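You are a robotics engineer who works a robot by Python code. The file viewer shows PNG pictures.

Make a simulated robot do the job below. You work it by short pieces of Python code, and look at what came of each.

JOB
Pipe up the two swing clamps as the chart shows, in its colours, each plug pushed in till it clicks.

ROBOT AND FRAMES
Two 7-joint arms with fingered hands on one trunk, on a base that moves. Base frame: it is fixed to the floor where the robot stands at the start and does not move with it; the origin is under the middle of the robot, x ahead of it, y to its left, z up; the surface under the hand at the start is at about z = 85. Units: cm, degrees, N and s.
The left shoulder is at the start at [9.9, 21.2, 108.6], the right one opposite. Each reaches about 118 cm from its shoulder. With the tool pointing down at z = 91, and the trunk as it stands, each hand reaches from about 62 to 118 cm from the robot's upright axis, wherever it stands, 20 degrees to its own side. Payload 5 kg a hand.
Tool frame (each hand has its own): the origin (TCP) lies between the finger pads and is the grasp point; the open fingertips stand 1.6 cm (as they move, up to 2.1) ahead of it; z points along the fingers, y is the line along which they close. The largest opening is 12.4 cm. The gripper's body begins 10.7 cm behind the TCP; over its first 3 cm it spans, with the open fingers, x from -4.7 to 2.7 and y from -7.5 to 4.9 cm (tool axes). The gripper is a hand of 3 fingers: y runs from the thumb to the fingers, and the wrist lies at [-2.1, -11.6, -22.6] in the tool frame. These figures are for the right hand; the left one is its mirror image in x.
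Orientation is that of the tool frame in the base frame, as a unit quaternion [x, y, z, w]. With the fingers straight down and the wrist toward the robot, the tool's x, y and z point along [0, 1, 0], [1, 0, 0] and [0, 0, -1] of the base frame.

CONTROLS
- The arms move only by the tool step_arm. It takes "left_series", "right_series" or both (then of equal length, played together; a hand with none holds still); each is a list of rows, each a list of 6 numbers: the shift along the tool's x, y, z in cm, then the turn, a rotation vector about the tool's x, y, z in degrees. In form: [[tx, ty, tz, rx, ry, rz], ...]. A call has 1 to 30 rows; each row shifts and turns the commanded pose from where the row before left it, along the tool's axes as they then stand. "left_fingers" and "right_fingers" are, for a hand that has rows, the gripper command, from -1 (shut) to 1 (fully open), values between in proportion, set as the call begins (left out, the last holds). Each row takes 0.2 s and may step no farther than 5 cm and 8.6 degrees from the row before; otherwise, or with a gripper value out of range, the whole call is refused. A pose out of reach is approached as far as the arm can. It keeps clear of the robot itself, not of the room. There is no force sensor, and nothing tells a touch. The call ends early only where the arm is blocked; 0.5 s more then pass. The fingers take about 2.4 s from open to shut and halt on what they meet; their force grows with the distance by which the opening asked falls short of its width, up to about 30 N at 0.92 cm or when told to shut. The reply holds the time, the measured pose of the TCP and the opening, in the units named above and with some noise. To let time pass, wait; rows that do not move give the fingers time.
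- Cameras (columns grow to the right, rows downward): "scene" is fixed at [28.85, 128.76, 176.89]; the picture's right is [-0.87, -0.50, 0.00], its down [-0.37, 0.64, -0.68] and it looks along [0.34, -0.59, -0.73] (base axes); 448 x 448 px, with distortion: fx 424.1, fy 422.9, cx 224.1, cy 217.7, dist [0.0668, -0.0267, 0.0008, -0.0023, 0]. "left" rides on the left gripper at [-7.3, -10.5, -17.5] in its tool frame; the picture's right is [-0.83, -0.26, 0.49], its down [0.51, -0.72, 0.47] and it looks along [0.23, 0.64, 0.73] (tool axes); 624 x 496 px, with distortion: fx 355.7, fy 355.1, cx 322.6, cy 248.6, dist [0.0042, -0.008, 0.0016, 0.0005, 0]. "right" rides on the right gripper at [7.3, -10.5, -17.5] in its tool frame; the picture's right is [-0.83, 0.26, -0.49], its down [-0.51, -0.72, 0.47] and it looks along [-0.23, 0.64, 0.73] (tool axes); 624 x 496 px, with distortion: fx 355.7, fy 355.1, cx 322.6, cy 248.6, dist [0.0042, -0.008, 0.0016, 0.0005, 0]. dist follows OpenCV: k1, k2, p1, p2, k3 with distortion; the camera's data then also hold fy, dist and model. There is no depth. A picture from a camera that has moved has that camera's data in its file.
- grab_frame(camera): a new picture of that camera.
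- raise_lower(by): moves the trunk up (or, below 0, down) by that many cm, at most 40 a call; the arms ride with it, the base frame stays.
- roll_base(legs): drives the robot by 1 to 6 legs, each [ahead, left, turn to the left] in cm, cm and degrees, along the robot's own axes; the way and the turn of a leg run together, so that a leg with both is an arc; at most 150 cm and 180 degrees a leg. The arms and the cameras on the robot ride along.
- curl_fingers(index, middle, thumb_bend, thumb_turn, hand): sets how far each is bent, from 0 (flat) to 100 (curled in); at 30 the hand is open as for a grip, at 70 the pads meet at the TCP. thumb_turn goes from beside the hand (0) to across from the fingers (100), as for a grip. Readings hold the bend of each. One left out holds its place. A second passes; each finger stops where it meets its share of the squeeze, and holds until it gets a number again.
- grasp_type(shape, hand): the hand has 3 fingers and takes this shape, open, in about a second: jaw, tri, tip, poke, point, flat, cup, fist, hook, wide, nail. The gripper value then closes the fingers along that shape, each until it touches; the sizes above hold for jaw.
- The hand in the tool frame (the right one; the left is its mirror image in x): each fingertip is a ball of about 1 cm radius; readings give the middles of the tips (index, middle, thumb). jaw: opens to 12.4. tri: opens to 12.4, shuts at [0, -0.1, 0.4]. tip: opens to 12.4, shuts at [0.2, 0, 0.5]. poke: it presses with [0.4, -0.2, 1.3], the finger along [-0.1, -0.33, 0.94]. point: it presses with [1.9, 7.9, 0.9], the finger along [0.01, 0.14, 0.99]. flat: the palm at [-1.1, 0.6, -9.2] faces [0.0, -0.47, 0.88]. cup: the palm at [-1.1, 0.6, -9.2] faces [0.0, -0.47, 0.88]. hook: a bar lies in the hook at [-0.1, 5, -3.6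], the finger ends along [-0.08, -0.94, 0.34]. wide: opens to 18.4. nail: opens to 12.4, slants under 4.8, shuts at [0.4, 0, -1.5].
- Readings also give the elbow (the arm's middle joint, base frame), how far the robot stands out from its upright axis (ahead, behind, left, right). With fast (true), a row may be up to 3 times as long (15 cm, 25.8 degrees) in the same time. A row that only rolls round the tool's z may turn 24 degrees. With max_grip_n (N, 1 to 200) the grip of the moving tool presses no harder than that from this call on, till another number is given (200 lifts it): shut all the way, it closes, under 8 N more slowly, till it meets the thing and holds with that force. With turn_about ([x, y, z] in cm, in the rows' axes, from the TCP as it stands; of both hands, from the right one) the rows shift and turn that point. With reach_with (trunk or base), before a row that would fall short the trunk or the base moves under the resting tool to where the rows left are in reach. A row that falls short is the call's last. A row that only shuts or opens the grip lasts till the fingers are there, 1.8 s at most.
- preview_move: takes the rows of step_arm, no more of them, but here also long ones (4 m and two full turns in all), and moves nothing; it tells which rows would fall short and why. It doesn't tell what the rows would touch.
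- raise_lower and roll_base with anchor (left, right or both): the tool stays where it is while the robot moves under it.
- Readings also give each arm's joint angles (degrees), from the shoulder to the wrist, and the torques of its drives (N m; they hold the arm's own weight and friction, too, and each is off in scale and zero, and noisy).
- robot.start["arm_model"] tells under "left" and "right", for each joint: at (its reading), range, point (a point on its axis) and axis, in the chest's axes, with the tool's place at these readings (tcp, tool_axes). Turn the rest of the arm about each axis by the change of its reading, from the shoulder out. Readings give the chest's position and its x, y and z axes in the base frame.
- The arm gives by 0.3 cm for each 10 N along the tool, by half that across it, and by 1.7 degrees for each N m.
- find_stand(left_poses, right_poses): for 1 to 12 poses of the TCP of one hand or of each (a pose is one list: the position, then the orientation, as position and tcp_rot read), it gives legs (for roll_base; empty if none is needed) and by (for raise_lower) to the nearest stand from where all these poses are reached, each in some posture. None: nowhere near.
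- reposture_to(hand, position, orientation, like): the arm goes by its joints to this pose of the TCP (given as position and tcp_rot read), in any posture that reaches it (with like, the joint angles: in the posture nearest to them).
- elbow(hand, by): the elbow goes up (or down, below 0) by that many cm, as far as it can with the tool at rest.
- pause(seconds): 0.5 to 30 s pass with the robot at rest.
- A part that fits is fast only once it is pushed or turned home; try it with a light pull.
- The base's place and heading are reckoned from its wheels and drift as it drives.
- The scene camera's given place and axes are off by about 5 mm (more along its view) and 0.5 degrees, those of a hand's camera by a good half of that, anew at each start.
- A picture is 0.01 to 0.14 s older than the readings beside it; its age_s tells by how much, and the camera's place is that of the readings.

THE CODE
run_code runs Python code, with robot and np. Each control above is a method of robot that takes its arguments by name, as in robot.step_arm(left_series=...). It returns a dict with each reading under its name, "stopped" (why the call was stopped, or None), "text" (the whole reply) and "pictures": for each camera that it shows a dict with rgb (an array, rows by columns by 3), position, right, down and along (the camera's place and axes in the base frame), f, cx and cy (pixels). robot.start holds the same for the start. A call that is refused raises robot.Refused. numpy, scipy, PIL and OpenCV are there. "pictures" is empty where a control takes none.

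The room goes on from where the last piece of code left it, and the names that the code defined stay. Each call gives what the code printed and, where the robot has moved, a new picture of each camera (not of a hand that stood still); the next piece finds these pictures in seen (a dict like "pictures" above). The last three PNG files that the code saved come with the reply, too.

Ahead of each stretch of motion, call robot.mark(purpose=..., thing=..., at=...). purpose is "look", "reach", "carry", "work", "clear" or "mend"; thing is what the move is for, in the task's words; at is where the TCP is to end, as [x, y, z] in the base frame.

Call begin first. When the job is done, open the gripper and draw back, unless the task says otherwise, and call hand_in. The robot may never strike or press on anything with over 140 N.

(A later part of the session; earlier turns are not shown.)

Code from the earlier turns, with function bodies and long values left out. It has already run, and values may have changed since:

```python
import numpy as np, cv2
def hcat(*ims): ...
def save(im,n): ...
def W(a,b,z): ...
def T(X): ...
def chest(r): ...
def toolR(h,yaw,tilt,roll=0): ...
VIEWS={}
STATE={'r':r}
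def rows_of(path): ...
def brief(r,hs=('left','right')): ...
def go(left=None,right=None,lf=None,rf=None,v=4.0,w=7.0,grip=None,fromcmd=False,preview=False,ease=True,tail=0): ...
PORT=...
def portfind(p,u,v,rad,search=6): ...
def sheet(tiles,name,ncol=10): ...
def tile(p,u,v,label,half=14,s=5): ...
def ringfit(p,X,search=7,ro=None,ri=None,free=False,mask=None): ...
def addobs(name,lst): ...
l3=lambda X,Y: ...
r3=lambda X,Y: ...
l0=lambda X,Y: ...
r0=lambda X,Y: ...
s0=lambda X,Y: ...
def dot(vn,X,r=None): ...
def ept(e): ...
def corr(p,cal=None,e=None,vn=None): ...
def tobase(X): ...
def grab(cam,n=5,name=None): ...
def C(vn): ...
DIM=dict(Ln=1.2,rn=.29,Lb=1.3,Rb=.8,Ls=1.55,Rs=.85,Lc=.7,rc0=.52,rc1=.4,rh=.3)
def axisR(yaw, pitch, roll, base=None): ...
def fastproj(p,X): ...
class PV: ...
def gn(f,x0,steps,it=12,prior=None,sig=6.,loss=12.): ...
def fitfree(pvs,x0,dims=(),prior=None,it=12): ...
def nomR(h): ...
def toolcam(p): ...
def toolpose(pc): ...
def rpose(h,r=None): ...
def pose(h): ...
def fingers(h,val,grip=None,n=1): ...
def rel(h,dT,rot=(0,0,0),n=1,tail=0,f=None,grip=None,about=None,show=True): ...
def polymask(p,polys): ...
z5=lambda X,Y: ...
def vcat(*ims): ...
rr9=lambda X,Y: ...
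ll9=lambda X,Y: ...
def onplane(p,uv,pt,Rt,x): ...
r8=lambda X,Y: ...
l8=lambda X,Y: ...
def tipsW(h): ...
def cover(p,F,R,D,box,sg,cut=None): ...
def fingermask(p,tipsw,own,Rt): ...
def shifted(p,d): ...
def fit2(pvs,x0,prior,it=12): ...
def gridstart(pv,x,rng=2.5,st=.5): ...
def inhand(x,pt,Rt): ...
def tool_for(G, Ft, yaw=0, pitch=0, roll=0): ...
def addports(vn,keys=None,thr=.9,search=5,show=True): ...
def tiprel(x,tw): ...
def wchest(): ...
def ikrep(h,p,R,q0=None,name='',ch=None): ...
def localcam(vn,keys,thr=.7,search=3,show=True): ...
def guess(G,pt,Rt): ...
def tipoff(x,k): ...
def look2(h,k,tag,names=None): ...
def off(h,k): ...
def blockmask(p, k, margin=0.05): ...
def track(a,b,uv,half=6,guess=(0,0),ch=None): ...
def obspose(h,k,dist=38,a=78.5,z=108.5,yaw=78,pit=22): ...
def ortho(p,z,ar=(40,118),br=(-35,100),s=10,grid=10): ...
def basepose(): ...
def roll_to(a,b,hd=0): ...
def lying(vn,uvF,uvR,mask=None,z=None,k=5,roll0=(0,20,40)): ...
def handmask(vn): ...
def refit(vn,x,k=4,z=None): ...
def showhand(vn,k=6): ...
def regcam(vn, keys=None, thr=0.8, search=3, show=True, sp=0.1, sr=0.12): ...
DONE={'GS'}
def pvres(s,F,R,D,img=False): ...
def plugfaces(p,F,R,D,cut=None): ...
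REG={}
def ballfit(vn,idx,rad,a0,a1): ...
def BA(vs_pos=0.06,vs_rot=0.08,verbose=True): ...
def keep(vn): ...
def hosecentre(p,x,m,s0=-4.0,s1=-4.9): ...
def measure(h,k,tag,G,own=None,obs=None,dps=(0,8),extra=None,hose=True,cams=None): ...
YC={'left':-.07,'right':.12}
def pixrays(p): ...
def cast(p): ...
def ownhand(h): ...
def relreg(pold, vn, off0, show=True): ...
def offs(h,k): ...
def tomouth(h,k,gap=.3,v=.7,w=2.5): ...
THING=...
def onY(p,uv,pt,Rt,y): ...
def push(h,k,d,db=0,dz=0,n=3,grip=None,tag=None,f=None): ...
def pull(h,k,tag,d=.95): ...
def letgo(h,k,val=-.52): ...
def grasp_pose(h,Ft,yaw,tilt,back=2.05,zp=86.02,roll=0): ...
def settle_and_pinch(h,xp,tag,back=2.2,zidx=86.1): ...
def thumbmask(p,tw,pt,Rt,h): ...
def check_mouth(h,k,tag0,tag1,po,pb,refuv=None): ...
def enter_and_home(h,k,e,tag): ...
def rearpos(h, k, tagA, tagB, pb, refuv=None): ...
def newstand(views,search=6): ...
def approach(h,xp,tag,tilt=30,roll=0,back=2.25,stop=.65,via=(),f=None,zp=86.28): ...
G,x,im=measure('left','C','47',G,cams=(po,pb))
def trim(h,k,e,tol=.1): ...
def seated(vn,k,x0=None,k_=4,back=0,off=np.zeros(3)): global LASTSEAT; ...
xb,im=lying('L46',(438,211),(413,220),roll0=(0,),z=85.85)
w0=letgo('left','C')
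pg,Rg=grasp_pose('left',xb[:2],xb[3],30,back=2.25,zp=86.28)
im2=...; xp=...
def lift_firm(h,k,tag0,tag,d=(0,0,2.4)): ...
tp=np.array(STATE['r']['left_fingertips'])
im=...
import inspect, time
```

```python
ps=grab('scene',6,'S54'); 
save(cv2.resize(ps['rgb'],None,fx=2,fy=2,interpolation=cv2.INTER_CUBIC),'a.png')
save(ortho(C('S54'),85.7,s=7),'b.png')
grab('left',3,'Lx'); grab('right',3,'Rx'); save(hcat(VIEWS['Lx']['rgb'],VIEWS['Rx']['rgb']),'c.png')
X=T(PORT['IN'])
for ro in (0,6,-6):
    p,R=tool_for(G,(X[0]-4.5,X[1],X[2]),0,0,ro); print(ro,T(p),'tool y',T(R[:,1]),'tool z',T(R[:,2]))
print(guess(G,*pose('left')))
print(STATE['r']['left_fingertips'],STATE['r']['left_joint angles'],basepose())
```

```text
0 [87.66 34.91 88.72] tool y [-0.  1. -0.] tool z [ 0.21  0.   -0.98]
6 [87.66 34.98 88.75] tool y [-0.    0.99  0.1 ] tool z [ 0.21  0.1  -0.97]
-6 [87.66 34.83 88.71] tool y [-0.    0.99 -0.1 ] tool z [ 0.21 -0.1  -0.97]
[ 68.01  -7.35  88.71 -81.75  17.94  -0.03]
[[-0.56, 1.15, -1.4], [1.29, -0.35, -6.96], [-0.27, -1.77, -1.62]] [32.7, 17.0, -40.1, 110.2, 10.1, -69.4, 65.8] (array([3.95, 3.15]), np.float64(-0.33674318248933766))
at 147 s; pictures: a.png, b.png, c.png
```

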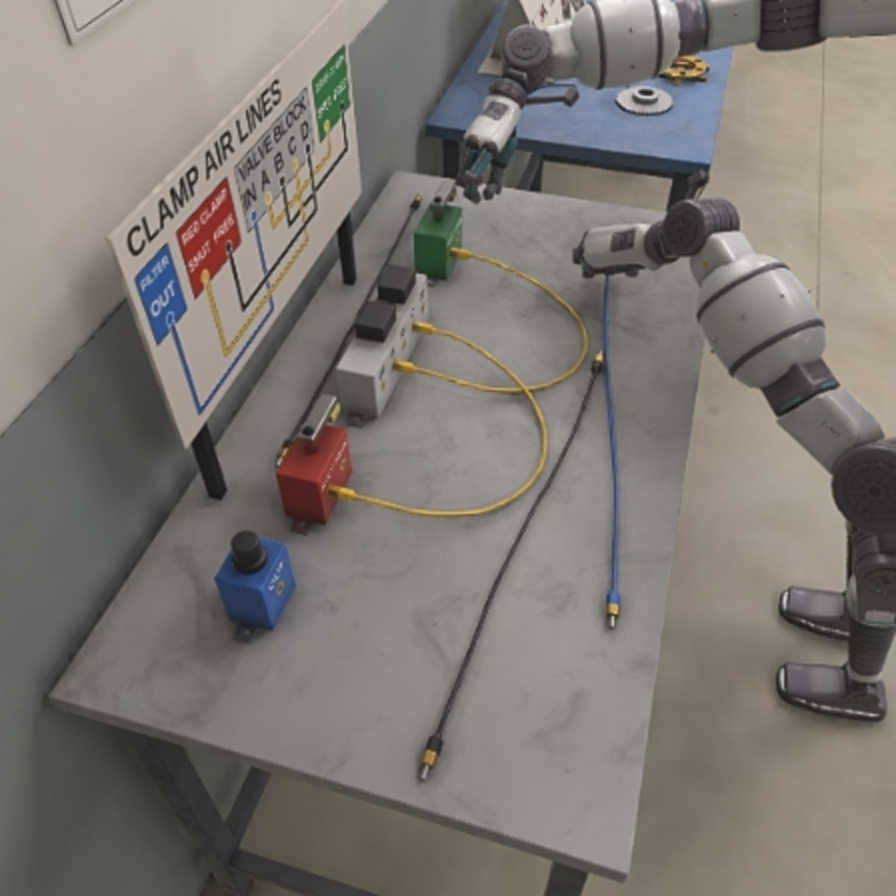

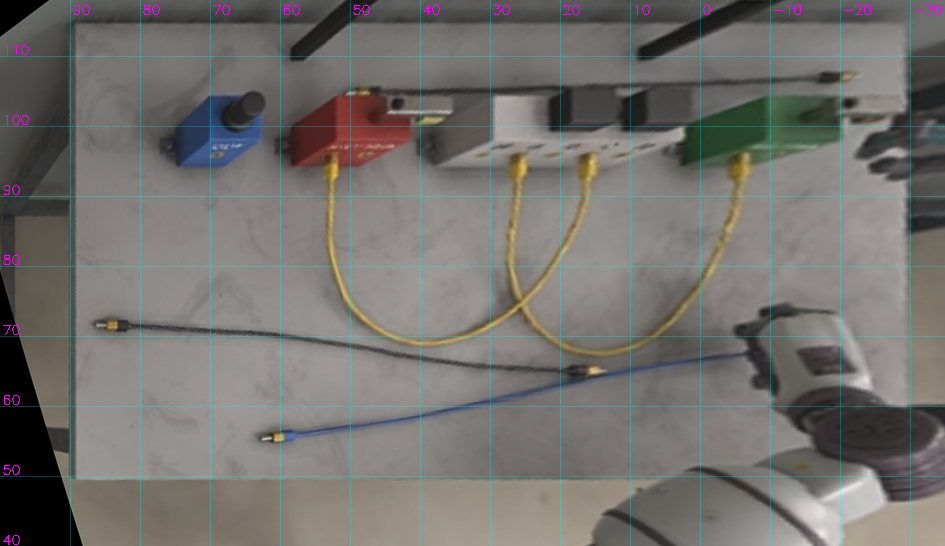

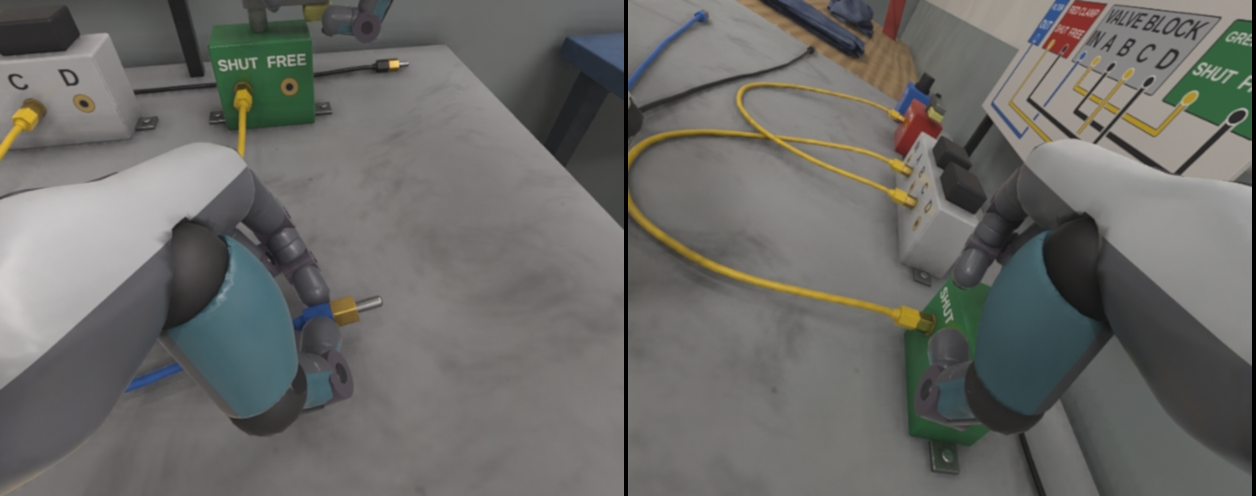

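```python
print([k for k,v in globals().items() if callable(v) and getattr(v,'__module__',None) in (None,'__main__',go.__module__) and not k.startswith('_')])
NN=37; LT=73.0
BOX=[((49.5,-30,70),(114.5,89.3,85.1)),((94.5,10.5,80),(101.3,39.5,93.95)),((94.5,48,80),(101.3,58.3,93.95)),((94.5,-8,80),(101.3,2.3,93.95)),((94.5,66.5,80),(101.3,75.8,93.95)),
     ((96,16,90),(100.5,34,97.5)),((96.5,46,90),(99.5,55,98.3)),((96.5,-10.6,90),(99.5,-1,98.3)),((96.5,69.5,90),(99.5,73,98.3)),((109,3,100),(110,70,135)),((114.5,-100,0),(130,200,200))]
def sdfs(x,boxes):
    out=[]
    for lo,hi in boxes:
        lo=np.array(lo,float);hi=np.array(hi,float); c=(lo+hi)/2; hh=(hi-lo)/2; q=np.abs(x-c)-hh; sg=np.where(x-c>=0,1.,-1.)
        qo=np.maximum(q,0); do=np.linalg.norm(qo,axis=1); di=np.minimum(q.max(1),0); n=qo/np.maximum(do,1e-9)[:,None]
        ins=do==0; n[ins]=np.eye(3)[q[ins].argmax(1)]; out.append((do+di,n*sg))
    return out
class Rod:
    def __init__(s,x,Lg=9.3,mu=.7,mp=30,boxes=BOX):
        s.x=x.copy(); s.n=n=len(x); s.ds=LT/(n-1); s.mu=mu; s.boxes=boxes
        s.m=np.ones(n)*s.ds; s.m[[1,2,-2,-3]]+=mp/2; s.r=np.ones(n)*.3; s.r[[1,2,-2,-3]]=.75
        D=np.zeros((n-2,n)); i=np.arange(n-2); D[i,i]=1; D[i,i+1]=-2; D[i,i+2]=1; kb=np.ones(n-2)*Lg**3/s.ds**3; kb[[0,1,-1,-2]]*=30
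        s.K=D.T@(kb[:,None]*D); s.K3=np.kron(s.K,np.eye(3)); s.ks=4000.; s.kc=600.; s.eps=.03
    def EGH(s,x,x0,fr,H=True):
        e=x[1:]-x[:-1]; l=np.linalg.norm(e,axis=1); t=e/l[:,None]; c=l-s.ds
        E=.5*np.sum(x*(s.K@x))+.5*s.ks*(c**2).sum()+s.m@x[:,2]+.5*.05*((x-x0)**2).sum(); g=s.K@x+.05*(x-x0); g[:,2]+=s.m; f=s.ks*c[:,None]*t; g[1:]+=f; g[:-1]-=f
        B=np.tile(np.eye(3)*.05,(s.n,1,1))
        for d,n in sdfs(x,s.boxes):
            pen=np.maximum(s.r-d,0); E+=.5*s.kc*(pen**2).sum(); g-=s.kc*pen[:,None]*n; B+=(s.kc*(pen>0))[:,None,None]*n[:,:,None]*n[:,None,:]
        for N,n in fr:
            P=np.eye(3)-n[:,:,None]*n[:,None,:]; u=np.einsum('nij,nj->ni',P,x-x0); a=np.sqrt((u**2).sum(1)+s.eps**2); E+=(s.mu*N*a).sum(); g+=(s.mu*N/a)[:,None]*u
            B+=(s.mu*N/a)[:,None,None]*(P-.7*u[:,:,None]*u[:,None,:]/a[:,None,None]**2)
        if not H: return E
        Hs=s.K3.copy().reshape(s.n,3,s.n,3); i=np.arange(s.n); Hs[i,:,i,:]+=B
        tt=t[:,:,None]*t[:,None,:]; Ke=s.ks*(tt+np.maximum(c/l,0)[:,None,None]*(np.eye(3)-tt)); i=np.arange(s.n-1)
        Hs[i,:,i,:]+=Ke; Hs[i+1,:,i+1,:]+=Ke; Hs[i,:,i+1,:]-=Ke; Hs[i+1,:,i,:]-=Ke
        return E,g.ravel(),Hs.reshape(3*s.n,-1)
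    def step(s,fix,it=25):
        x0=s.x.copy(); x=x0.copy(); fr=[(s.kc*np.maximum(s.r-d,0),n) for d,n in sdfs(x0,s.boxes) if (s.r-d).max()>0]
        free=np.ones((s.n,3),bool)
        for i,p in fix.items(): x[i]=p; free[i]=False
        free=free.ravel()
        for k in range(it):
            E,g,H=s.EGH(x,x0,fr); d=np.zeros(3*s.n); d[free]=-np.linalg.solve(H[np.ix_(free,free)],g[free]); d=d.reshape(-1,3); al=min(1,1./np.abs(d).max())
            while al>1e-3 and s.EGH(x+al*d,x0,fr,False)>E: al/=2
            x=x+al*d
            if np.abs(d).max()<.004: break
        s.x=x
def dirv(yaw,pit=0): y,p=np.radians([yaw,pit]); return np.array([np.cos(y)*np.cos(p),np.sin(y)*np.cos(p),np.sin(p)])
def clamp(F,yaw,pit=0,end=0,ds=LT/(NN-1)):
    d=dirv(yaw,pit); return {(i if end==0 else NN-1-i):np.array(F)+(1.52-i*ds)*d for i in range(3)}
def resample(P,n=NN):
    from scipy.interpolate import CubicSpline
    P=np.array(P,float); s=np.r_[0,np.cumsum(np.linalg.norm(np.diff(P,axis=0),axis=1))]; Q=CubicSpline(s,P,bc_type='natural')(np.linspace(0,s[-1],400))
    s=np.r_[0,np.cumsum(np.linalg.norm(np.diff(Q,axis=0),axis=1))]; return np.array([np.interp(np.linspace(0,s[-1],n),s,Q[:,k]) for k in range(3)]).T,s[-1]
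# calibrate on Y1 and Y2
ims=[]
t0=time.time()
for vn in ('Rx','S54'):
    p=C(vn); sc=1.5 if vn=='Rx' else 2; im=cv2.resize(p['rgb'],None,fx=sc,fy=sc,interpolation=cv2.INTER_CUBIC); ims.append(im)
for Lg,col in ((7,(255,0,0)),(10,(0,255,0)),(14,(0,0,255))):
  for k0,k1,ap in (('GS','A',67.5),('C','RS',69)):
    A_,B_=T(PORT[k0]),T(PORT[k1]); x,L=resample([A_+[1.5,0,0],A_-[5,0,0],[ap+8,A_[1]+3,86],[ap,(A_[1]+B_[1])/2,85.4],[ap+8,B_[1]-3,86],B_-[5,0,0],B_+[1.5,0,0]])
    r=Rod(x,Lg=Lg,mu=.05,boxes=BOX[:1])
    for i in range(6): r.step({**clamp(A_,0),**clamp(B_,0,end=1)})
    print(Lg,k0,L,r.x[:,0].min(),r.x[2:19:2,2])
    for vn,im,sc in zip(('Rx','S54'),ims,(1.5,2)):
        for q in fastproj(C(vn),np.array([W(*v) for v in r.x])): cv2.circle(im,(int((q[0]+.5)*sc),int((q[1]+.5)*sc)),2,col,-1)
print(time.time()-t0); save(ims[0][:600,:600],'a.png'); save(ims[1][200:600,280:680].repeat(2,0).repeat(2,1),'b.png')
```

```text
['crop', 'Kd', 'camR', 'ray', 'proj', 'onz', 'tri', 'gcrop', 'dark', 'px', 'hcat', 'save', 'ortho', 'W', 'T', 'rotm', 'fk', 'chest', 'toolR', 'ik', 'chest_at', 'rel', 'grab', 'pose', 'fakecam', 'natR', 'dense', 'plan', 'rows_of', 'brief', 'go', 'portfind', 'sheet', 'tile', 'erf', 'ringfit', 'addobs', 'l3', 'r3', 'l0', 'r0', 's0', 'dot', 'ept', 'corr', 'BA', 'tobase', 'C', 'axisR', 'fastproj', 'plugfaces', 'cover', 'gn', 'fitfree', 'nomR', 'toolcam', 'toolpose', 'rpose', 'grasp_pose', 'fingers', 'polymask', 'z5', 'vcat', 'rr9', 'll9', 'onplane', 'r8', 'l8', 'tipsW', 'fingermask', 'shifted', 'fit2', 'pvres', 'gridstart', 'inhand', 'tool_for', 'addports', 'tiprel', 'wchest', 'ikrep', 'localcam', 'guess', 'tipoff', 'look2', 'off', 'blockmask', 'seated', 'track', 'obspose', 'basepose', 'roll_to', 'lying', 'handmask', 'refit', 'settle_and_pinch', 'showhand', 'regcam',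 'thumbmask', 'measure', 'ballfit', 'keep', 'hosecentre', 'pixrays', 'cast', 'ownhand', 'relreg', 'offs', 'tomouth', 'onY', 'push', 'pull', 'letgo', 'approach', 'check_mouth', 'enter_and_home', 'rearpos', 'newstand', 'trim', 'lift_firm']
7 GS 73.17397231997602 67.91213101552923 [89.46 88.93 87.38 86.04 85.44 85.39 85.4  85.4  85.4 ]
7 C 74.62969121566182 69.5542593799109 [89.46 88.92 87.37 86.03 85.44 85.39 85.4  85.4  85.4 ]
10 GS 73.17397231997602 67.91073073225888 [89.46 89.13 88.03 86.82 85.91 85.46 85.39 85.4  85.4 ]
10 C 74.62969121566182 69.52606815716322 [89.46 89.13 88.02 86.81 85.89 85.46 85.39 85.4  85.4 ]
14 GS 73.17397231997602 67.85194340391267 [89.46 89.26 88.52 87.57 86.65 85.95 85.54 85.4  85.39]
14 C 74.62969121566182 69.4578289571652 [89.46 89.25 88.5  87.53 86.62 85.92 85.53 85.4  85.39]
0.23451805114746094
at 147 s; pictures: a.png, b.png
```

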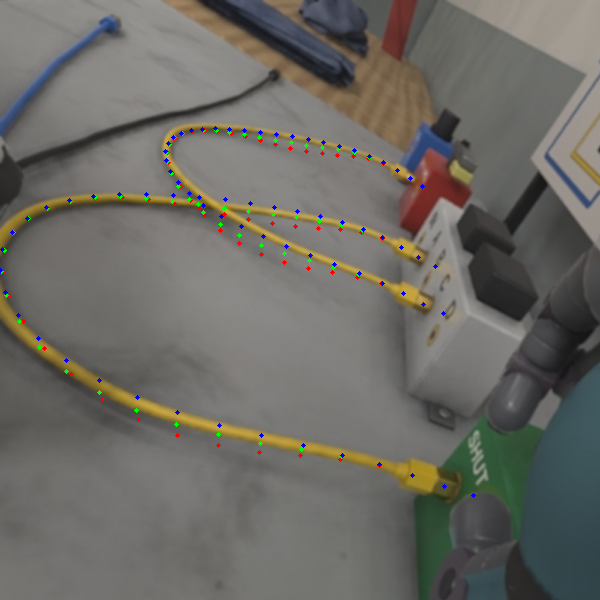

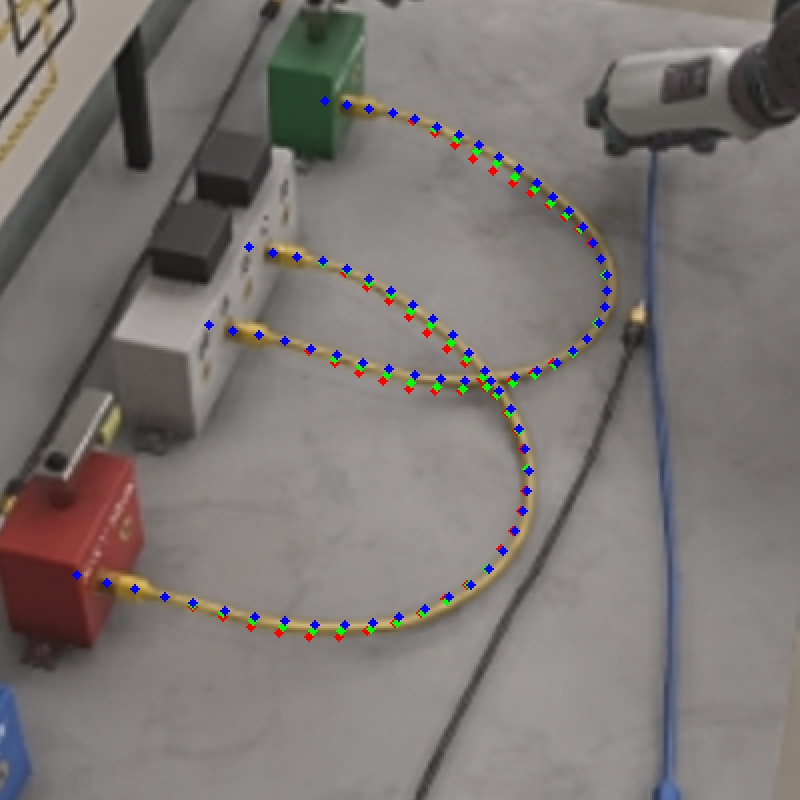

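```python
def simpath(x0,wps,Lg=12.5,mu=.7,mp=30,end=0,stepcm=1.0,boxes=BOX,trace=False):
    r=Rod(x0,Lg=Lg,mu=mu,mp=mp,boxes=boxes); wps=np.array(wps,float); tr=[]
    for i in range(3): r.step(clamp(wps[0,:3],*wps[0,3:],end=end))
    tr.append(r.x.copy())
    for A_,B_ in zip(wps[:-1],wps[1:]):
        n=int(np.ceil(max(np.linalg.norm(B_[:3]-A_[:3])/stepcm,np.abs(B_[3:]-A_[3:]).max()/3)))
        for t in np.arange(1,n+1)/n: w_=A_+t*(B_-A_); r.step(clamp(w_[:3],*w_[3:],end=end),it=12)
        tr.append(r.x.copy())
    return tr
def endrep(x,end=0):
    e,f=(x[-1],x[-3]) if end==0 else (x[0],x[2]); return 'tip (%.1f,%.1f,%.1f) yaw %.0f mina %.1f'%(*e,np.degrees(np.arctan2(*(e-f)[1::-1])),x[:,0].min())
xb,L=resample([[68.2,-8.8,89],[67.3,-2,87.5],[65,13,85.5],[60.5,30,85.4],[57.3,48,85.4],[55.6,63,85.8]]); print(L)
st=(68,-7.3,88.7,-82,12)
paths={'plan':[st,(68,-5,95,-80,8),(68,6,104,-55,0),(76,22,103,-22,0),(85,33,93,-3,0),(90,34.7,89.45,0,0),(94.45,34.7,89.45,0,0)],
 'low':[st,(68,-5,95,-80,8),(69,8,98,-65,0),(74,24,98,-35,0),(84,33,93,-5,0),(90,34.7,89.45,0,0),(94.45,34.7,89.45,0,0)],
 'high':[st,(68,-5,95,-80,8),(70,6,112,-70,10),(78,24,114,-40,10),(86,33,98,-5,0),(90,34.7,89.45,0,0),(94.45,34.7,89.45,0,0)],
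 'in':[st,(69,-6,95,-80,8),(82,-2,104,-70,0),(87,18,104,-50,0),(88,32,96,-15,0),(90,34.7,89.45,0,0),(94.45,34.7,89.45,0,0)]}
t0=time.time()
for nm,wps in paths.items():
    for mu,mp in ((.3,30),(.6,30),(1,30),(.6,70)):
        tr=simpath(xb,wps,mu=mu,mp=mp,boxes=BOX[:1]); print(nm,mu,mp,endrep(tr[-1]),'| before',endrep(tr[-3]))
print(time.time()-t0)
print([k for k in VIEWS if k[0]=='S'])
```

```text
73.3317422041521
plan 0.3 30 tip (56.9,69.3,85.9) yaw 67 mina 51.5 | before tip (57.5,68.9,85.9) yaw 60 mina 47.6
plan 0.6 30 tip (57.3,64.4,85.9) yaw 68 mina 51.7 | before tip (55.4,64.6,85.9) yaw 96 mina 55.4
plan 1 30 tip (55.9,63.6,85.9) yaw 89 mina 55.7 | before tip (55.1,63.5,85.9) yaw 102 mina 55.1
plan 0.6 70 tip (57.0,63.6,85.9) yaw 73 mina 52.4 | before tip (54.8,63.6,85.9) yaw 108 mina 54.8
low 0.3 30 tip (54.5,75.9,85.9) yaw 81 mina 52.7 | before tip (55.9,75.5,85.9) yaw 64 mina 46.8
low 0.6 30 tip (56.4,67.4,85.9) yaw 61 mina 49.9 | before tip (57.8,67.4,85.9) yaw 48 mina 45.8
low 1 30 tip (57.0,62.9,85.9) yaw 75 mina 53.0 | before tip (55.8,63.0,85.9) yaw 94 mina 55.5
low 0.6 70 tip (58.0,62.8,85.9) yaw 50 mina 49.3 | before tip (58.4,62.7,85.8) yaw 46 mina 45.5
high 0.3 30 tip (57.2,65.2,85.9) yaw 63 mina 50.8 | before tip (57.2,65.1,85.9) yaw 65 mina 50.2
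high 0.6 30 tip (56.9,63.7,85.9) yaw 75 mina 52.9 | before tip (55.4,63.7,85.9) yaw 98 mina 55.4
high 1 30 tip (55.9,63.4,85.9) yaw 91 mina 55.9 | before tip (55.4,63.4,85.9) yaw 97 mina 55.4
high 0.6 70 tip (56.5,63.5,85.9) yaw 80 mina 53.5 | before tip (55.4,63.5,85.9) yaw 97 mina 55.4
in 0.3 30 tip (55.2,65.1,85.9) yaw 67 mina 50.2 | before tip (55.4,64.9,85.9) yaw 67 mina 49.6
in 0.6 30 tip (58.0,59.5,85.9) yaw 69 mina 52.5 | before tip (56.0,59.8,85.9) yaw 98 mina 56.0
in 1 30 tip (56.1,60.3,85.9) yaw 99 mina 56.1 | before tip (55.3,60.1,85.9) yaw 111 mina 55.3
in 0.6 70 tip (57.7,60.5,85.9) yaw 74 mina 53.2 | before tip (56.0,60.6,85.9) yaw 101 mina 56.0
11.763926267623901
['S0', 'S13', 'S14', 'S22', 'S33', 'S34', 'S38', 'S43', 'S51', 'S54']
at 147 s; pictures: none, as the robot has not moved
```

```python
a=[ortho(C(v),85.7,ar=(45,112),br=(-25,92),s=5) for v in ('S0','S14','S22','S34','S38','S43')]
save(vcat(hcat(a[0],a[1]),hcat(a[2],a[3]),hcat(a[4],a[5])),'a.png')
```

```text
at 147 s; pictures: a.png
```

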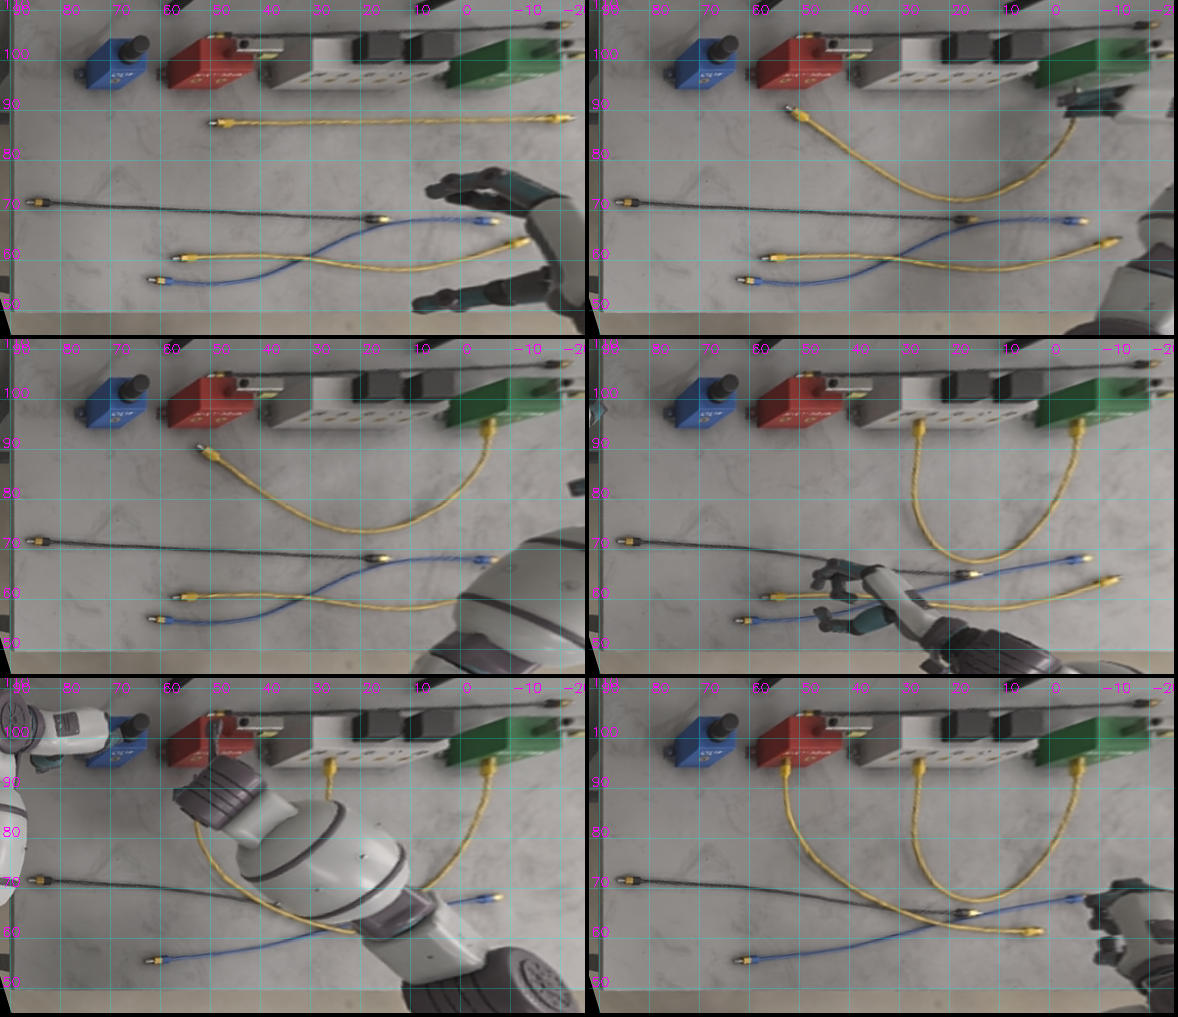

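```python
xy,L=resample([[88.3,-22.5,85.85],[88.2,-12,85.4],[87.8,15,85.4],[87.5,40,85.4],[87.4,50.5,85.85]])
wps=[(88.3,-21,85.85,-89,0),(88.3,-21,88.5,-89,5),(87,-12,92,-50,0),(88,-2,91,-10,0),(90,-.45,89.45,0,0)]
for mu in (.3,.5,.8,1.1):
    for mp in (10,25,50,90):
        x=simpath(xy,wps,mu=mu,mp=mp,boxes=BOX[:1])[-1]; i=x[:,0].argmin(); print(mu,mp,endrep(x),'apex b %.1f'%x[i,1])
```

```text
0.3 10 tip (89.5,57.6,86.0) yaw 84 mina 75.3 apex b 9.6
0.3 25 tip (87.4,56.0,85.9) yaw 99 mina 74.9 apex b 9.1
0.3 50 tip (86.1,53.8,85.9) yaw 112 mina 75.1 apex b 9.0
0.3 90 tip (85.7,52.3,85.8) yaw 120 mina 75.6 apex b 7.2
0.5 10 tip (86.1,55.0,86.0) yaw 109 mina 76.1 apex b 7.4
0.5 25 tip (85.7,53.8,85.9) yaw 114 mina 76.1 apex b 7.4
0.5 50 tip (85.6,52.6,85.9) yaw 118 mina 76.5 apex b 7.6
0.5 90 tip (85.4,50.8,85.8) yaw 123 mina 77.1 apex b 5.9
0.8 10 tip (86.0,53.7,86.0) yaw 106 mina 77.1 apex b 5.4
0.8 25 tip (85.9,52.5,85.9) yaw 110 mina 77.4 apex b 5.5
0.8 50 tip (86.5,51.4,85.9) yaw 103 mina 77.6 apex b 3.3
0.8 90 tip (87.2,50.9,85.8) yaw 94 mina 77.7 apex b 3.1
1.1 10 tip (87.5,52.4,86.0) yaw 88 mina 78.1 apex b 2.3
1.1 25 tip (87.6,51.5,85.9) yaw 86 mina 78.3 apex b 2.0
1.1 50 tip (87.6,50.9,85.9) yaw 86 mina 78.3 apex b 0.3
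1.1 90 tip (87.6,50.7,85.8) yaw 86 mina 78.3 apex b 0.3
at 147 s; pictures: none, as the robot has not moved
```

```python
for Lg in (12.5,15):
  for mu in (.1,.15,.22,.3):
    for mp in (25,50,90,150):
        x=simpath(xy,wps,Lg=Lg,mu=mu,mp=mp,boxes=BOX[:1])[-1]; i=x[:,0].argmin(); print(Lg,mu,mp,endrep(x),'apex b %.1f z %.1f'%(x[i,1],x[i,2]))
```

```text
12.5 0.1 25 tip (90.4,55.0,85.9) yaw 57 mina 72.5 apex b 16.9 z 85.4
12.5 0.1 50 tip (90.0,54.7,85.9) yaw 56 mina 72.2 apex b 16.7 z 85.4
12.5 0.1 90 tip (89.8,54.4,85.8) yaw 56 mina 71.8 apex b 16.5 z 85.4
12.5 0.1 150 tip (89.7,53.6,85.8) yaw 54 mina 71.2 apex b 18.2 z 85.4
12.5 0.15 25 tip (90.4,55.8,85.9) yaw 61 mina 73.1 apex b 15.1 z 85.4
12.5 0.15 50 tip (89.9,55.4,85.9) yaw 60 mina 72.6 apex b 16.9 z 85.4
12.5 0.15 90 tip (89.8,54.1,85.8) yaw 57 mina 71.6 apex b 16.3 z 85.4
12.5 0.15 150 tip (90.0,52.3,85.8) yaw 54 mina 70.5 apex b 17.3 z 85.4
12.5 0.22 25 tip (90.1,56.6,85.9) yaw 67 mina 73.8 apex b 13.2 z 85.5
12.5 0.22 50 tip (89.6,55.0,85.9) yaw 64 mina 72.4 apex b 14.3 z 85.4
12.5 0.22 90 tip (87.6,53.5,85.8) yaw 92 mina 72.4 apex b 11.1 z 85.5
12.5 0.22 150 tip (85.7,51.6,85.8) yaw 122 mina 75.0 apex b 8.9 z 85.8
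12.5 0.3 25 tip (87.4,56.0,85.9) yaw 99 mina 74.9 apex b 9.1 z 85.8
12.5 0.3 50 tip (86.1,53.8,85.9) yaw 112 mina 75.1 apex b 9.0 z 85.8
12.5 0.3 90 tip (85.7,52.3,85.8) yaw 120 mina 75.6 apex b 7.2 z 86.1
12.5 0.3 150 tip (85.4,50.8,85.8) yaw 127 mina 76.3 apex b 7.6 z 86.0
15 0.1 25 tip (90.1,54.2,85.9) yaw 54 mina 71.9 apex b 16.6 z 85.4
15 0.1 50 tip (89.9,54.1,85.9) yaw 53 mina 71.7 apex b 18.5 z 85.4
15 0.1 90 tip (89.8,53.7,85.8) yaw 52 mina 71.3 apex b 18.3 z 85.4
15 0.1 150 tip (89.7,53.2,85.8) yaw 51 mina 71.0 apex b 18.1 z 85.4
15 0.15 25 tip (90.4,54.5,85.9) yaw 55 mina 72.2 apex b 16.8 z 85.4
15 0.15 50 tip (90.0,54.3,85.9) yaw 55 mina 71.9 apex b 16.6 z 85.4
15 0.15 90 tip (89.8,54.0,85.8) yaw 54 mina 71.5 apex b 16.4 z 85.4
15 0.15 150 tip (89.7,53.5,85.8) yaw 53 mina 71.2 apex b 18.2 z 85.4
15 0.22 25 tip (90.4,55.1,85.9) yaw 58 mina 72.6 apex b 16.9 z 85.4
15 0.22 50 tip (90.0,54.8,85.9) yaw 57 mina 72.2 apex b 16.7 z 85.4
15 0.22 90 tip (89.8,54.2,85.8) yaw 56 mina 71.6 apex b 16.3 z 85.4
15 0.22 150 tip (90.1,52.4,85.8) yaw 52 mina 70.5 apex b 17.6 z 85.4
15 0.3 25 tip (90.4,55.8,85.9) yaw 62 mina 73.1 apex b 15.0 z 85.5
15 0.3 50 tip (89.9,55.2,85.9) yaw 61 mina 72.5 apex b 14.7 z 85.5
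15 0.3 90 tip (89.9,53.2,85.8) yaw 56 mina 71.1 apex b 15.7 z 85.4
15 0.3 150 tip (89.8,51.8,85.8) yaw 60 mina 70.3 apex b 14.5 z 85.4
at 147 s; pictures: none, as the robot has not moved
```

```python
PAR=[dict(Lg=14,mu=.12,mp=60),dict(Lg=14,mu=.17,mp=110),dict(Lg=15,mu=.22,mp=150),dict(Lg=13,mu=.2,mp=60)]
paths['left']=[st,(68,-5,95,-80,8),(68,10,99,-75,0),(74,24,100,-55,0),(84,33,96,-20,0),(90,34.7,89.45,0,0),(94.45,34.7,89.45,0,0)]
paths['in2']=[st,(69,-6,95,-82,8),(78,6,101,-80,0),(84,22,101,-60,0),(87,32,97,-25,0),(90,34.7,89.45,0,0),(94.45,34.7,89.45,0,0)]
for nm,wps in paths.items():
    for pr in PAR:
        tr=simpath(xb,wps,boxes=BOX[:1],**pr); print(nm,list(pr.values()),endrep(tr[-1]),'| min a on way',np.round([t[:,0].min() for t in tr[2:]],1),'tip a',np.round([t[-1,0] for t in tr[2:]],1))
```

```text
plan [14, 0.12, 60] tip (54.1,74.2,85.9) yaw 81 mina 52.4 | min a on way [54.9 50.1 48.  50.  52.4] tip a [54.9 56.2 56.3 55.2 54.1]
plan [14, 0.17, 110] tip (56.2,68.5,85.8) yaw 68 mina 51.4 | min a on way [54.9 48.4 46.3 48.5 51.4] tip a [54.9 57.  57.2 57.1 56.2]
plan [15, 0.22, 150] tip (56.9,66.8,85.8) yaw 64 mina 51.1 | min a on way [54.8 48.1 46.2 48.4 51.1] tip a [54.8 57.2 57.5 57.5 56.9]
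plan [13, 0.2, 60] tip (56.4,70.5,85.9) yaw 70 mina 51.9 | min a on way [54.7 50.2 47.3 49.  51.9] tip a [54.7 56.7 57.3 57.2 56.4]
low [14, 0.12, 60] tip (44.4,37.4,57.0) yaw 177 mina 44.4 | min a on way [53.9 48.2 46.3 44.6 44.4] tip a [53.9 54.2 50.9 44.6 44.4]
low [14, 0.17, 110] tip (55.6,71.1,85.8) yaw 72 mina 51.9 | min a on way [50.5 45.1 46.1 48.9 51.9] tip a [56.2 56.9 56.9 56.5 55.6]
low [15, 0.22, 150] tip (56.4,67.6,85.8) yaw 66 mina 51.1 | min a on way [47.7 44.7 45.7 48.3 51.1] tip a [56.9 57.4 57.5 57.2 56.4]
low [13, 0.2, 60] tip (55.0,74.3,85.9) yaw 78 mina 52.5 | min a on way [54.  46.8 46.8 49.8 52.5] tip a [55.1 56.4 56.3 55.9 55. ]
high [14, 0.12, 60] tip (51.1,76.8,85.9) yaw 92 mina 51.1 | min a on way [55.  53.5 50.4 50.  51.1] tip a [55.  53.5 52.2 52.  51.1]
high [14, 0.17, 110] tip (56.4,66.1,85.8) yaw 65 mina 51.0 | min a on way [55.3 54.5 48.1 48.4 51. ] tip a [55.3 55.9 57.1 57.1 56.4]
high [15, 0.22, 150] tip (56.9,65.0,85.8) yaw 62 mina 50.7 | min a on way [55.4 55.5 48.  48.4 50.7] tip a [55.4 55.5 57.4 57.3 56.9]
high [13, 0.2, 60] tip (56.5,66.4,85.9) yaw 65 mina 50.9 | min a on way [55.4 55.3 48.9 48.8 50.9] tip a [55.4 55.3 57.1 57.  56.5]
in [14, 0.12, 60] tip (45.8,56.3,63.9) yaw 148 mina 45.8 | min a on way [55.4 48.1 47.2 46.8 45.8] tip a [55.4 48.1 47.2 46.8 45.8]
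in [14, 0.17, 110] tip (55.1,65.8,85.8) yaw 68 mina 50.4 | min a on way [55.6 53.6 48.2 48.2 50.4] tip a [55.6 54.8 55.7 55.6 55.1]
in [15, 0.22, 150] tip (56.5,63.7,85.8) yaw 62 mina 50.4 | min a on way [55.5 53.4 48.5 48.4 50.4] tip a [55.5 56.  56.9 56.9 56.5]
in [13, 0.2, 60] tip (54.4,66.5,85.9) yaw 70 mina 50.2 | min a on way [55.5 53.7 48.6 48.2 50.2] tip a [55.5 54.  55.  54.9 54.4]
left [14, 0.12, 60] tip (49.3,83.9,85.9) yaw 113 mina 49.3 | min a on way [52.7 50.7 50.4 49.5 49.3] tip a [52.7 50.7 50.5 49.5 49.3]
left [14, 0.17, 110] tip (55.2,72.4,85.8) yaw 75 mina 52.1 | min a on way [49.5 45.7 46.4 49.3 52.1] tip a [56.3 56.8 56.8 56.  55.2]
left [15, 0.22, 150] tip (56.2,67.7,85.8) yaw 66 mina 51.1 | min a on way [46.7 44.6 45.5 48.1 51.1] tip a [57.2 57.5 57.6 57.  56.2]
left [13, 0.2, 60] tip (54.1,76.4,85.9) yaw 83 mina 52.8 | min a on way [52.9 47.  47.  50.3 52.8] tip a [55.  56.1 55.9 55.  54.1]
in2 [14, 0.12, 60] tip (46.0,64.1,68.1) yaw 141 mina 46.0 | min a on way [53.5 46.2 47.5 46.8 46. ] tip a [53.5 46.2 47.5 46.8 46. ]
in2 [14, 0.17, 110] tip (56.0,66.2,85.8) yaw 66 mina 50.8 | min a on way [54.6 49.8 47.7 48.  50.8] tip a [55.9 56.8 57.  56.8 56. ]
in2 [15, 0.22, 150] tip (56.7,64.6,85.8) yaw 62 mina 50.6 | min a on way [53.9 49.4 47.4 47.9 50.6] tip a [56.4 57.2 57.4 57.3 56.7]
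in2 [13, 0.2, 60] tip (55.9,66.7,85.9) yaw 67 mina 50.8 | min a on way [55.  50.4 48.2 48.3 50.8] tip a [55.8 56.6 56.8 56.6 55.9]
at 147 s; pictures: none, as the robot has not moved
```

```python
PAR=[dict(Lg=14,mu=.1,mp=50),dict(Lg=14,mu=.17,mp=110),dict(Lg=13,mu=.25,mp=60)]
fin=[(90,34.7,89.45,0,0),(94.45,34.7,89.45,0,0)]
cand={'h125':[st,(69,-5,95,-80,10),(78,2,115,-65,20),(88,18,125,-55,20),(88,32,108,-35,10),(88,34.5,95,-10,0)]+fin,
'h135':[st,(69,-5,95,-80,10),(78,2,120,-65,25),(90,16,135,-55,25),(88,32,112,-45,10),(88,34.5,95,-15,0)]+fin,
'h118':[st,(69,-6,95,-80,10),(80,-4,110,-65,15),(90,8,118,-60,15),(88,28,108,-55,10),(88,34.5,95,-20,0)]+fin,
'h125b':[st,(69,-6,95,-80,10),(80,-4,115,-70,20),(90,6,125,-70,25),(86,28,112,-70,15),(86,34.5,97,-35,0)]+fin,
'drag':[st,(70,-8,95,-80,10),(86,-18,104,-70,10),(88,6,108,-75,10),(86,28,104,-65,5),(87,34.5,96,-30,0)]+fin,
'planb':[st,(68,-5,95,-80,8),(70,8,110,-75,10),(78,24,112,-55,10),(86,33,100,-25,0)]+fin}
for nm,wps in cand.items():
    for pr in PAR:
        tr=simpath(xb,wps,boxes=BOX[:1],stepcm=1.3,**pr); print(nm,list(pr.values()),endrep(tr[-1]),'| min a',np.round([t[:,0].min() for t in tr[2:]],0),'tip',[tuple(np.round(t[-1,:2]).astype(int).tolist()) for t in tr[2:-1]])
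```

```text
h125 [14, 0.1, 50] tip (44.9,45.9,60.1) yaw 155 mina 44.9 | min a [56. 55. 46. 47. 46. 45.] tip [(56, 58), (55, 57), (46, 59), (47, 56), (46, 55)]
h125 [14, 0.17, 110] tip (56.0,61.2,85.8) yaw 62 mina 50.0 | min a [56. 55. 52. 48. 48. 50.] tip [(56, 59), (55, 59), (56, 61), (57, 61), (57, 61)]
h125 [13, 0.25, 60] tip (56.5,58.7,85.9) yaw 56 mina 49.9 | min a [56. 55. 55. 55. 55. 50.] tip [(56, 59), (55, 58), (55, 59), (55, 59), (55, 59)]
h135 [14, 0.1, 50] tip (44.2,40.3,58.7) yaw 161 mina 44.2 | min a [57. 60. 46. 47. 46. 44.] tip [(57, 54), (60, 48), (46, 55), (47, 52), (46, 51)]
h135 [14, 0.17, 110] tip (61.3,45.9,85.8) yaw 153 mina 61.3 | min a [57. 59. 59. 59. 59. 61.] tip [(57, 57), (59, 51), (59, 51), (59, 51), (59, 50)]
h135 [13, 0.25, 60] tip (59.1,48.9,85.9) yaw 144 mina 59.1 | min a [57. 59. 59. 59. 59. 59.] tip [(57, 56), (59, 51), (59, 51), (59, 51), (59, 50)]
h118 [14, 0.1, 50] tip (45.3,51.6,62.0) yaw 151 mina 45.3 | min a [56. 56. 46. 47. 46. 45.] tip [(56, 55), (56, 54), (46, 60), (47, 59), (46, 59)]
h118 [14, 0.17, 110] tip (57.2,56.7,85.8) yaw 58 mina 50.0 | min a [57. 56. 56. 48. 48. 50.] tip [(57, 56), (56, 55), (56, 56), (58, 56), (58, 56)]
h118 [13, 0.25, 60] tip (55.2,54.0,85.9) yaw 130 mina 55.2 | min a [57. 56. 56. 56. 55. 55.] tip [(57, 55), (56, 55), (56, 55), (56, 55), (55, 55)]
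h125b [14, 0.1, 50] tip (44.2,40.3,58.7) yaw 161 mina 44.2 | min a [57. 58. 43. 47. 46. 44.] tip [(57, 52), (58, 48), (43, 54), (47, 55), (46, 51)]
h125b [14, 0.17, 110] tip (59.8,45.8,85.8) yaw 151 mina 59.8 | min a [57. 58. 58. 58. 57. 60.] tip [(57, 53), (58, 51), (58, 51), (58, 51), (57, 49)]
h125b [13, 0.25, 60] tip (57.5,48.3,85.9) yaw 142 mina 57.5 | min a [57. 58. 58. 58. 57. 58.] tip [(57, 53), (58, 50), (58, 50), (58, 50), (57, 49)]
drag [14, 0.1, 50] tip (44.9,45.9,60.1) yaw 155 mina 44.9 | min a [60. 50. 45. 47. 46. 45.] tip [(60, 43), (50, 54), (45, 57), (47, 57), (46, 55)]
drag [14, 0.17, 110] tip (59.3,49.7,85.8) yaw 51 mina 50.7 | min a [60. 58. 55. 49. 48. 51.] tip [(60, 44), (59, 49), (60, 49), (60, 49), (60, 49)]
drag [13, 0.25, 60] tip (61.4,45.4,85.9) yaw 46 mina 51.7 | min a [60. 60. 58. 54. 51. 52.] tip [(60, 44), (60, 46), (61, 46), (61, 46), (61, 45)]
planb [14, 0.1, 50] tip (45.6,64.4,68.3) yaw 139 mina 45.6 | min a [54. 50. 47. 46. 46.] tip [(54, 67), (50, 76), (47, 70), (46, 70)]
planb [14, 0.17, 110] tip (56.0,67.8,85.8) yaw 68 mina 51.1 | min a [55. 52. 48. 48. 51.] tip [(55, 66), (56, 67), (57, 67), (57, 67)]
planb [13, 0.25, 60] tip (56.6,66.2,85.9) yaw 64 mina 50.7 | min a [55. 53. 49. 49. 51.] tip [(55, 65), (56, 66), (57, 66), (57, 66)]
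at 147 s; pictures: none, as the robot has not moved
```

```python
PAR=[dict(Lg=14,mu=.08,mp=50),dict(Lg=14,mu=.12,mp=60),dict(Lg=14,mu=.17,mp=110),dict(Lg=13,mu=.3,mp=60)]
cand={'plan':paths['plan'],
'early':[st,(68,-5,94,-75,8),(68,4,98,-40,0),(74,20,98,-5,0),(84,33,94,5,0)]+fin,
'early2':[st,(68,-5,94,-75,8),(68,4,100,-35,-5),(72,22,102,0,-5),(82,35,96,10,0)]+fin,
'over':[st,(68,-5,94,-78,8),(67,8,100,-50,0),(70,28,102,-10,0),(80,42,98,5,0),(87,37,93,0,0)]+fin,
'over2':[st,(68,-5,94,-78,8),(66,12,100,-55,0),(68,34,104,-15,0),(80,44,100,10,0),(87,37,93,0,0)]+fin,
}
for nm,wps in cand.items():
    for pr in PAR:
        tr=simpath(xb,wps,boxes=BOX[:1],stepcm=1.3,**pr); print(nm,list(pr.values()),endrep(tr[-1]),'| min a',np.round([t[:,0].min() for t in tr[2:]],0),'minz %.1f'%min(t[:,2].min() for t in tr),'tip',[tuple(np.round(t[-1,:2]).astype(int).tolist()) for t in tr[2:-1]])
```

```text
plan [14, 0.08, 50] tip (48.6,79.6,85.7) yaw 105 mina 48.6 | min a [55. 51. 49. 50. 49.] minz 85.3 tip [(55, 69), (54, 75), (52, 79), (50, 80)]
plan [14, 0.12, 60] tip (54.3,74.0,85.9) yaw 81 mina 52.5 | min a [55. 50. 48. 50. 52.] minz 85.0 tip [(55, 68), (56, 72), (56, 73), (55, 74)]
plan [14, 0.17, 110] tip (56.4,68.4,85.8) yaw 67 mina 51.4 | min a [55. 48. 46. 49. 51.] minz 84.3 tip [(55, 67), (57, 68), (57, 68), (57, 68)]
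plan [13, 0.3, 60] tip (57.3,66.7,85.9) yaw 62 mina 50.9 | min a [55. 54. 47. 49. 51.] minz 84.7 tip [(55, 66), (54, 66), (58, 66), (58, 66)]
early [14, 0.08, 50] tip (43.8,34.4,57.3) yaw -180 mina 43.8 | min a [54. 48. 45. 44. 44.] minz 51.3 tip [(56, 68), (57, 69), (45, 47), (44, 34)]
early [14, 0.12, 60] tip (44.4,37.4,57.0) yaw 176 mina 44.4 | min a [54. 48. 46. 46. 44.] minz 57.0 tip [(56, 68), (57, 68), (57, 68), (49, 61)]
early [14, 0.17, 110] tip (56.6,67.0,85.8) yaw 66 mina 51.2 | min a [55. 47. 46. 48. 51.] minz 83.5 tip [(55, 66), (57, 67), (57, 66), (57, 67)]
early [13, 0.3, 60] tip (57.3,66.8,85.9) yaw 62 mina 50.9 | min a [54. 53. 47. 49. 51.] minz 84.4 tip [(54, 66), (54, 66), (57, 67), (58, 67)]
early2 [14, 0.08, 50] tip (43.8,35.1,57.3) yaw 179 mina 43.8 | min a [54. 48. 45. 44. 44.] minz 53.0 tip [(56, 66), (57, 67), (49, 65), (44, 35)]
early2 [14, 0.12, 60] tip (51.8,70.1,85.9) yaw 82 mina 50.3 | min a [54. 48. 46. 48. 50.] minz 83.6 tip [(56, 66), (57, 67), (57, 67), (54, 69)]
early2 [14, 0.17, 110] tip (56.7,65.9,85.8) yaw 64 mina 51.0 | min a [55. 48. 46. 48. 51.] minz 83.5 tip [(55, 65), (57, 66), (58, 65), (58, 65)]
early2 [13, 0.3, 60] tip (57.5,65.4,85.9) yaw 60 mina 50.7 | min a [55. 54. 47. 48. 51.] minz 84.2 tip [(55, 65), (55, 65), (58, 65), (58, 65)]
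over [14, 0.08, 50] tip (43.8,36.4,57.3) yaw 177 mina 43.8 | min a [54. 47. 46. 45. 44. 44.] minz 50.8 tip [(55, 72), (56, 76), (49, 74), (45, 39), (44, 38)]
over [14, 0.12, 60] tip (51.4,75.9,85.9) yaw 90 mina 51.4 | min a [54. 47. 45. 47. 50. 51.] minz 82.1 tip [(55, 72), (57, 73), (57, 74), (53, 75), (52, 76)]
over [14, 0.17, 110] tip (55.5,70.8,85.8) yaw 72 mina 51.7 | min a [52. 46. 45. 46. 49. 52.] minz 81.5 tip [(56, 70), (57, 70), (57, 70), (57, 70), (56, 70)]
over [13, 0.3, 60] tip (56.9,69.2,85.9) yaw 65 mina 51.3 | min a [54. 52. 48. 47. 49. 51.] minz 84.5 tip [(54, 68), (54, 68), (57, 69), (58, 69), (58, 69)]
over2 [14, 0.08, 50] tip (43.8,36.4,57.3) yaw 177 mina 43.8 | min a [53. 47. 46. 45. 44. 44.] minz 50.8 tip [(54, 76), (53, 82), (52, 82), (45, 40), (44, 38)]
over2 [14, 0.12, 60] tip (44.3,38.9,57.1) yaw 170 mina 44.3 | min a [53. 46. 47. 46. 46. 44.] minz 55.9 tip [(55, 76), (56, 78), (56, 79), (51, 78), (46, 48)]
over2 [14, 0.17, 110] tip (55.7,72.2,85.8) yaw 73 mina 52.2 | min a [48. 45. 46. 46. 49. 52.] minz 80.9 tip [(56, 71), (57, 71), (57, 71), (57, 71), (57, 72)]
over2 [13, 0.3, 60] tip (56.3,72.2,85.9) yaw 70 mina 52.0 | min a [53. 50. 51. 48. 49. 52.] minz 85.1 tip [(54, 71), (54, 71), (56, 72), (57, 72), (57, 72)]
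at 147 s; pictures: none, as the robot has not moved
```

```python
ROLL={'left':0,'right':0}
def tomouth(h,k,gap=.3,v=.7,w=2.5):
    X=T(PORT[k]-REG[h]); robot.mark(purpose='work',thing=THING[k],at=tobase(tool_for(G,X,0,0,ROLL[h])[0]))
    r=go(**{h:[tool_for(G,(X[0]-DIM['Ln']-gap,X[1],X[2]),0,0,ROLL[h])]},v=v,w=w,tail=3); print('predicted tip off',offs(h,k),r[h+'_joint angles'],r[h+'_joint torques']); return r
ROLL['left']=-6
X=T(PORT['IN'])
wl=[tool_for(G,(68,-5,95),-80,8,0),tool_for(G,(68,6,104),-57,0,0),tool_for(G,(76,22,103),-25,0,-2),tool_for(G,(85,33,93.5),-4,0,-5),tool_for(G,(X[0]-4.5,X[1],X[2]),0,0,-6)]
wr=[obspose('right','IN',dist=41,a=80,yaw=76)]
q=None
for p,R in wl: q=ikrep('left',p,R,q)
ikrep('right',*wr[0]); print(T(wr[0][0]))
rr=go(left=wl,right=wr,v=3.5,preview=True)
```

```text
[ 44.  21. -47. 115.  12. -86.  70.] err 0.0 marg 29 elbow [32. 38. 97.] wrist [ 55.   5. 114.]
 [  83.   38.  -81.  123.   36. -101.  114.] err 0.0 marg 14 elbow [ 45.  51. 122.] wrist [ 54.   7. 125.]
 [ 101.   45. -100.  111.   51.  -97.  138.] err 0.0 marg 18 elbow [ 44.  55. 132.] wrist [ 63.  16. 124.]
 [ 87.  42. -90.  88.  48. -95. 139.] err 0.0 marg 20 elbow [ 44.  54. 124.] wrist [ 75.  24. 115.]
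 [ 82.  37. -82.  75.  44. -92. 135.] err 0.0 marg 23 elbow [ 45.  50. 120.] wrist [ 81.  26. 111.]
 [ 76.  19. -62.  55. 109. -53. -64.] err 0.0 marg 42 elbow [ 49. -31. 115.] wrist [ 88. -11. 113.]
[91.02  7.76 96.21]
20 rows every row is in reach
left fingertips at the last pose, as now bent (base frame): [[77.2, 55.3, 90.0], [74.4, 53.8, 95.2], [77.5, 52.5, 90.4]]
right fingertips at the last pose, as now bent (base frame): [[86.4, 30.4, 98.2], [88.0, 26.1, 101.2], [86.4, 25.6, 96.5]]
at 147 s; pictures: scene
```

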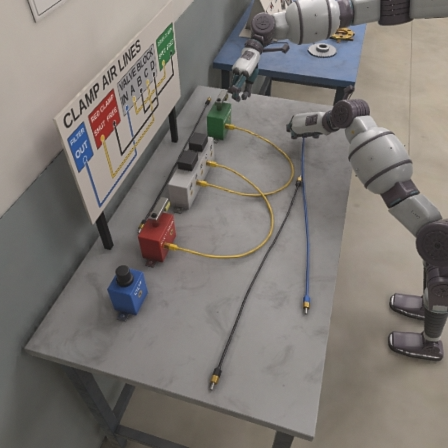

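```python
robot.mark(purpose='carry',thing='blue plug to port IN',at=tobase(wl[-1][0]))
r=go(left=wl,right=wr,v=3.5,tail=3); brief(r)
im=look2('left','IN','54'); save(im,'a.png')
grab('scene',5,'S54'); save(ortho(C('S54'),85.7,s=7),'b.png')
```

```text
left 23 rows; off [ 0.17 -0.   -0.06] [ 0.25  0.14 -0.2 ]
right 23 rows; off [-0.04 -0.07 -0.18] [-0.06  0.28  0.15]
t 152.1 stopped None base [3.14, 3.78, 13.2]
  left T [87.82 34.28 88.57] w 0.54 tips [[-0.56, 1.15, -1.4], [1.29, -0.31, -7.14], [-0.23, -1.69, -1.63]] q [66.2, 31.6, -54.7, 74.3, 23.9, -100.4, 122.7] elb [ 42.  46. 111.]
  right T [91.09  7.18 95.98] w 3.14 tips [[0.41, 2.5, -1.42], [-1.24, -0.46, -5.7], [0.31, -2.64, -1.59]] q [83.6, 20.7, -79.4, 54.2, 127.3, -46.6, -69.8] elb [ 50. -32. 120.]
at 152 s; pictures: scene, right, left, a.png, b.png
```

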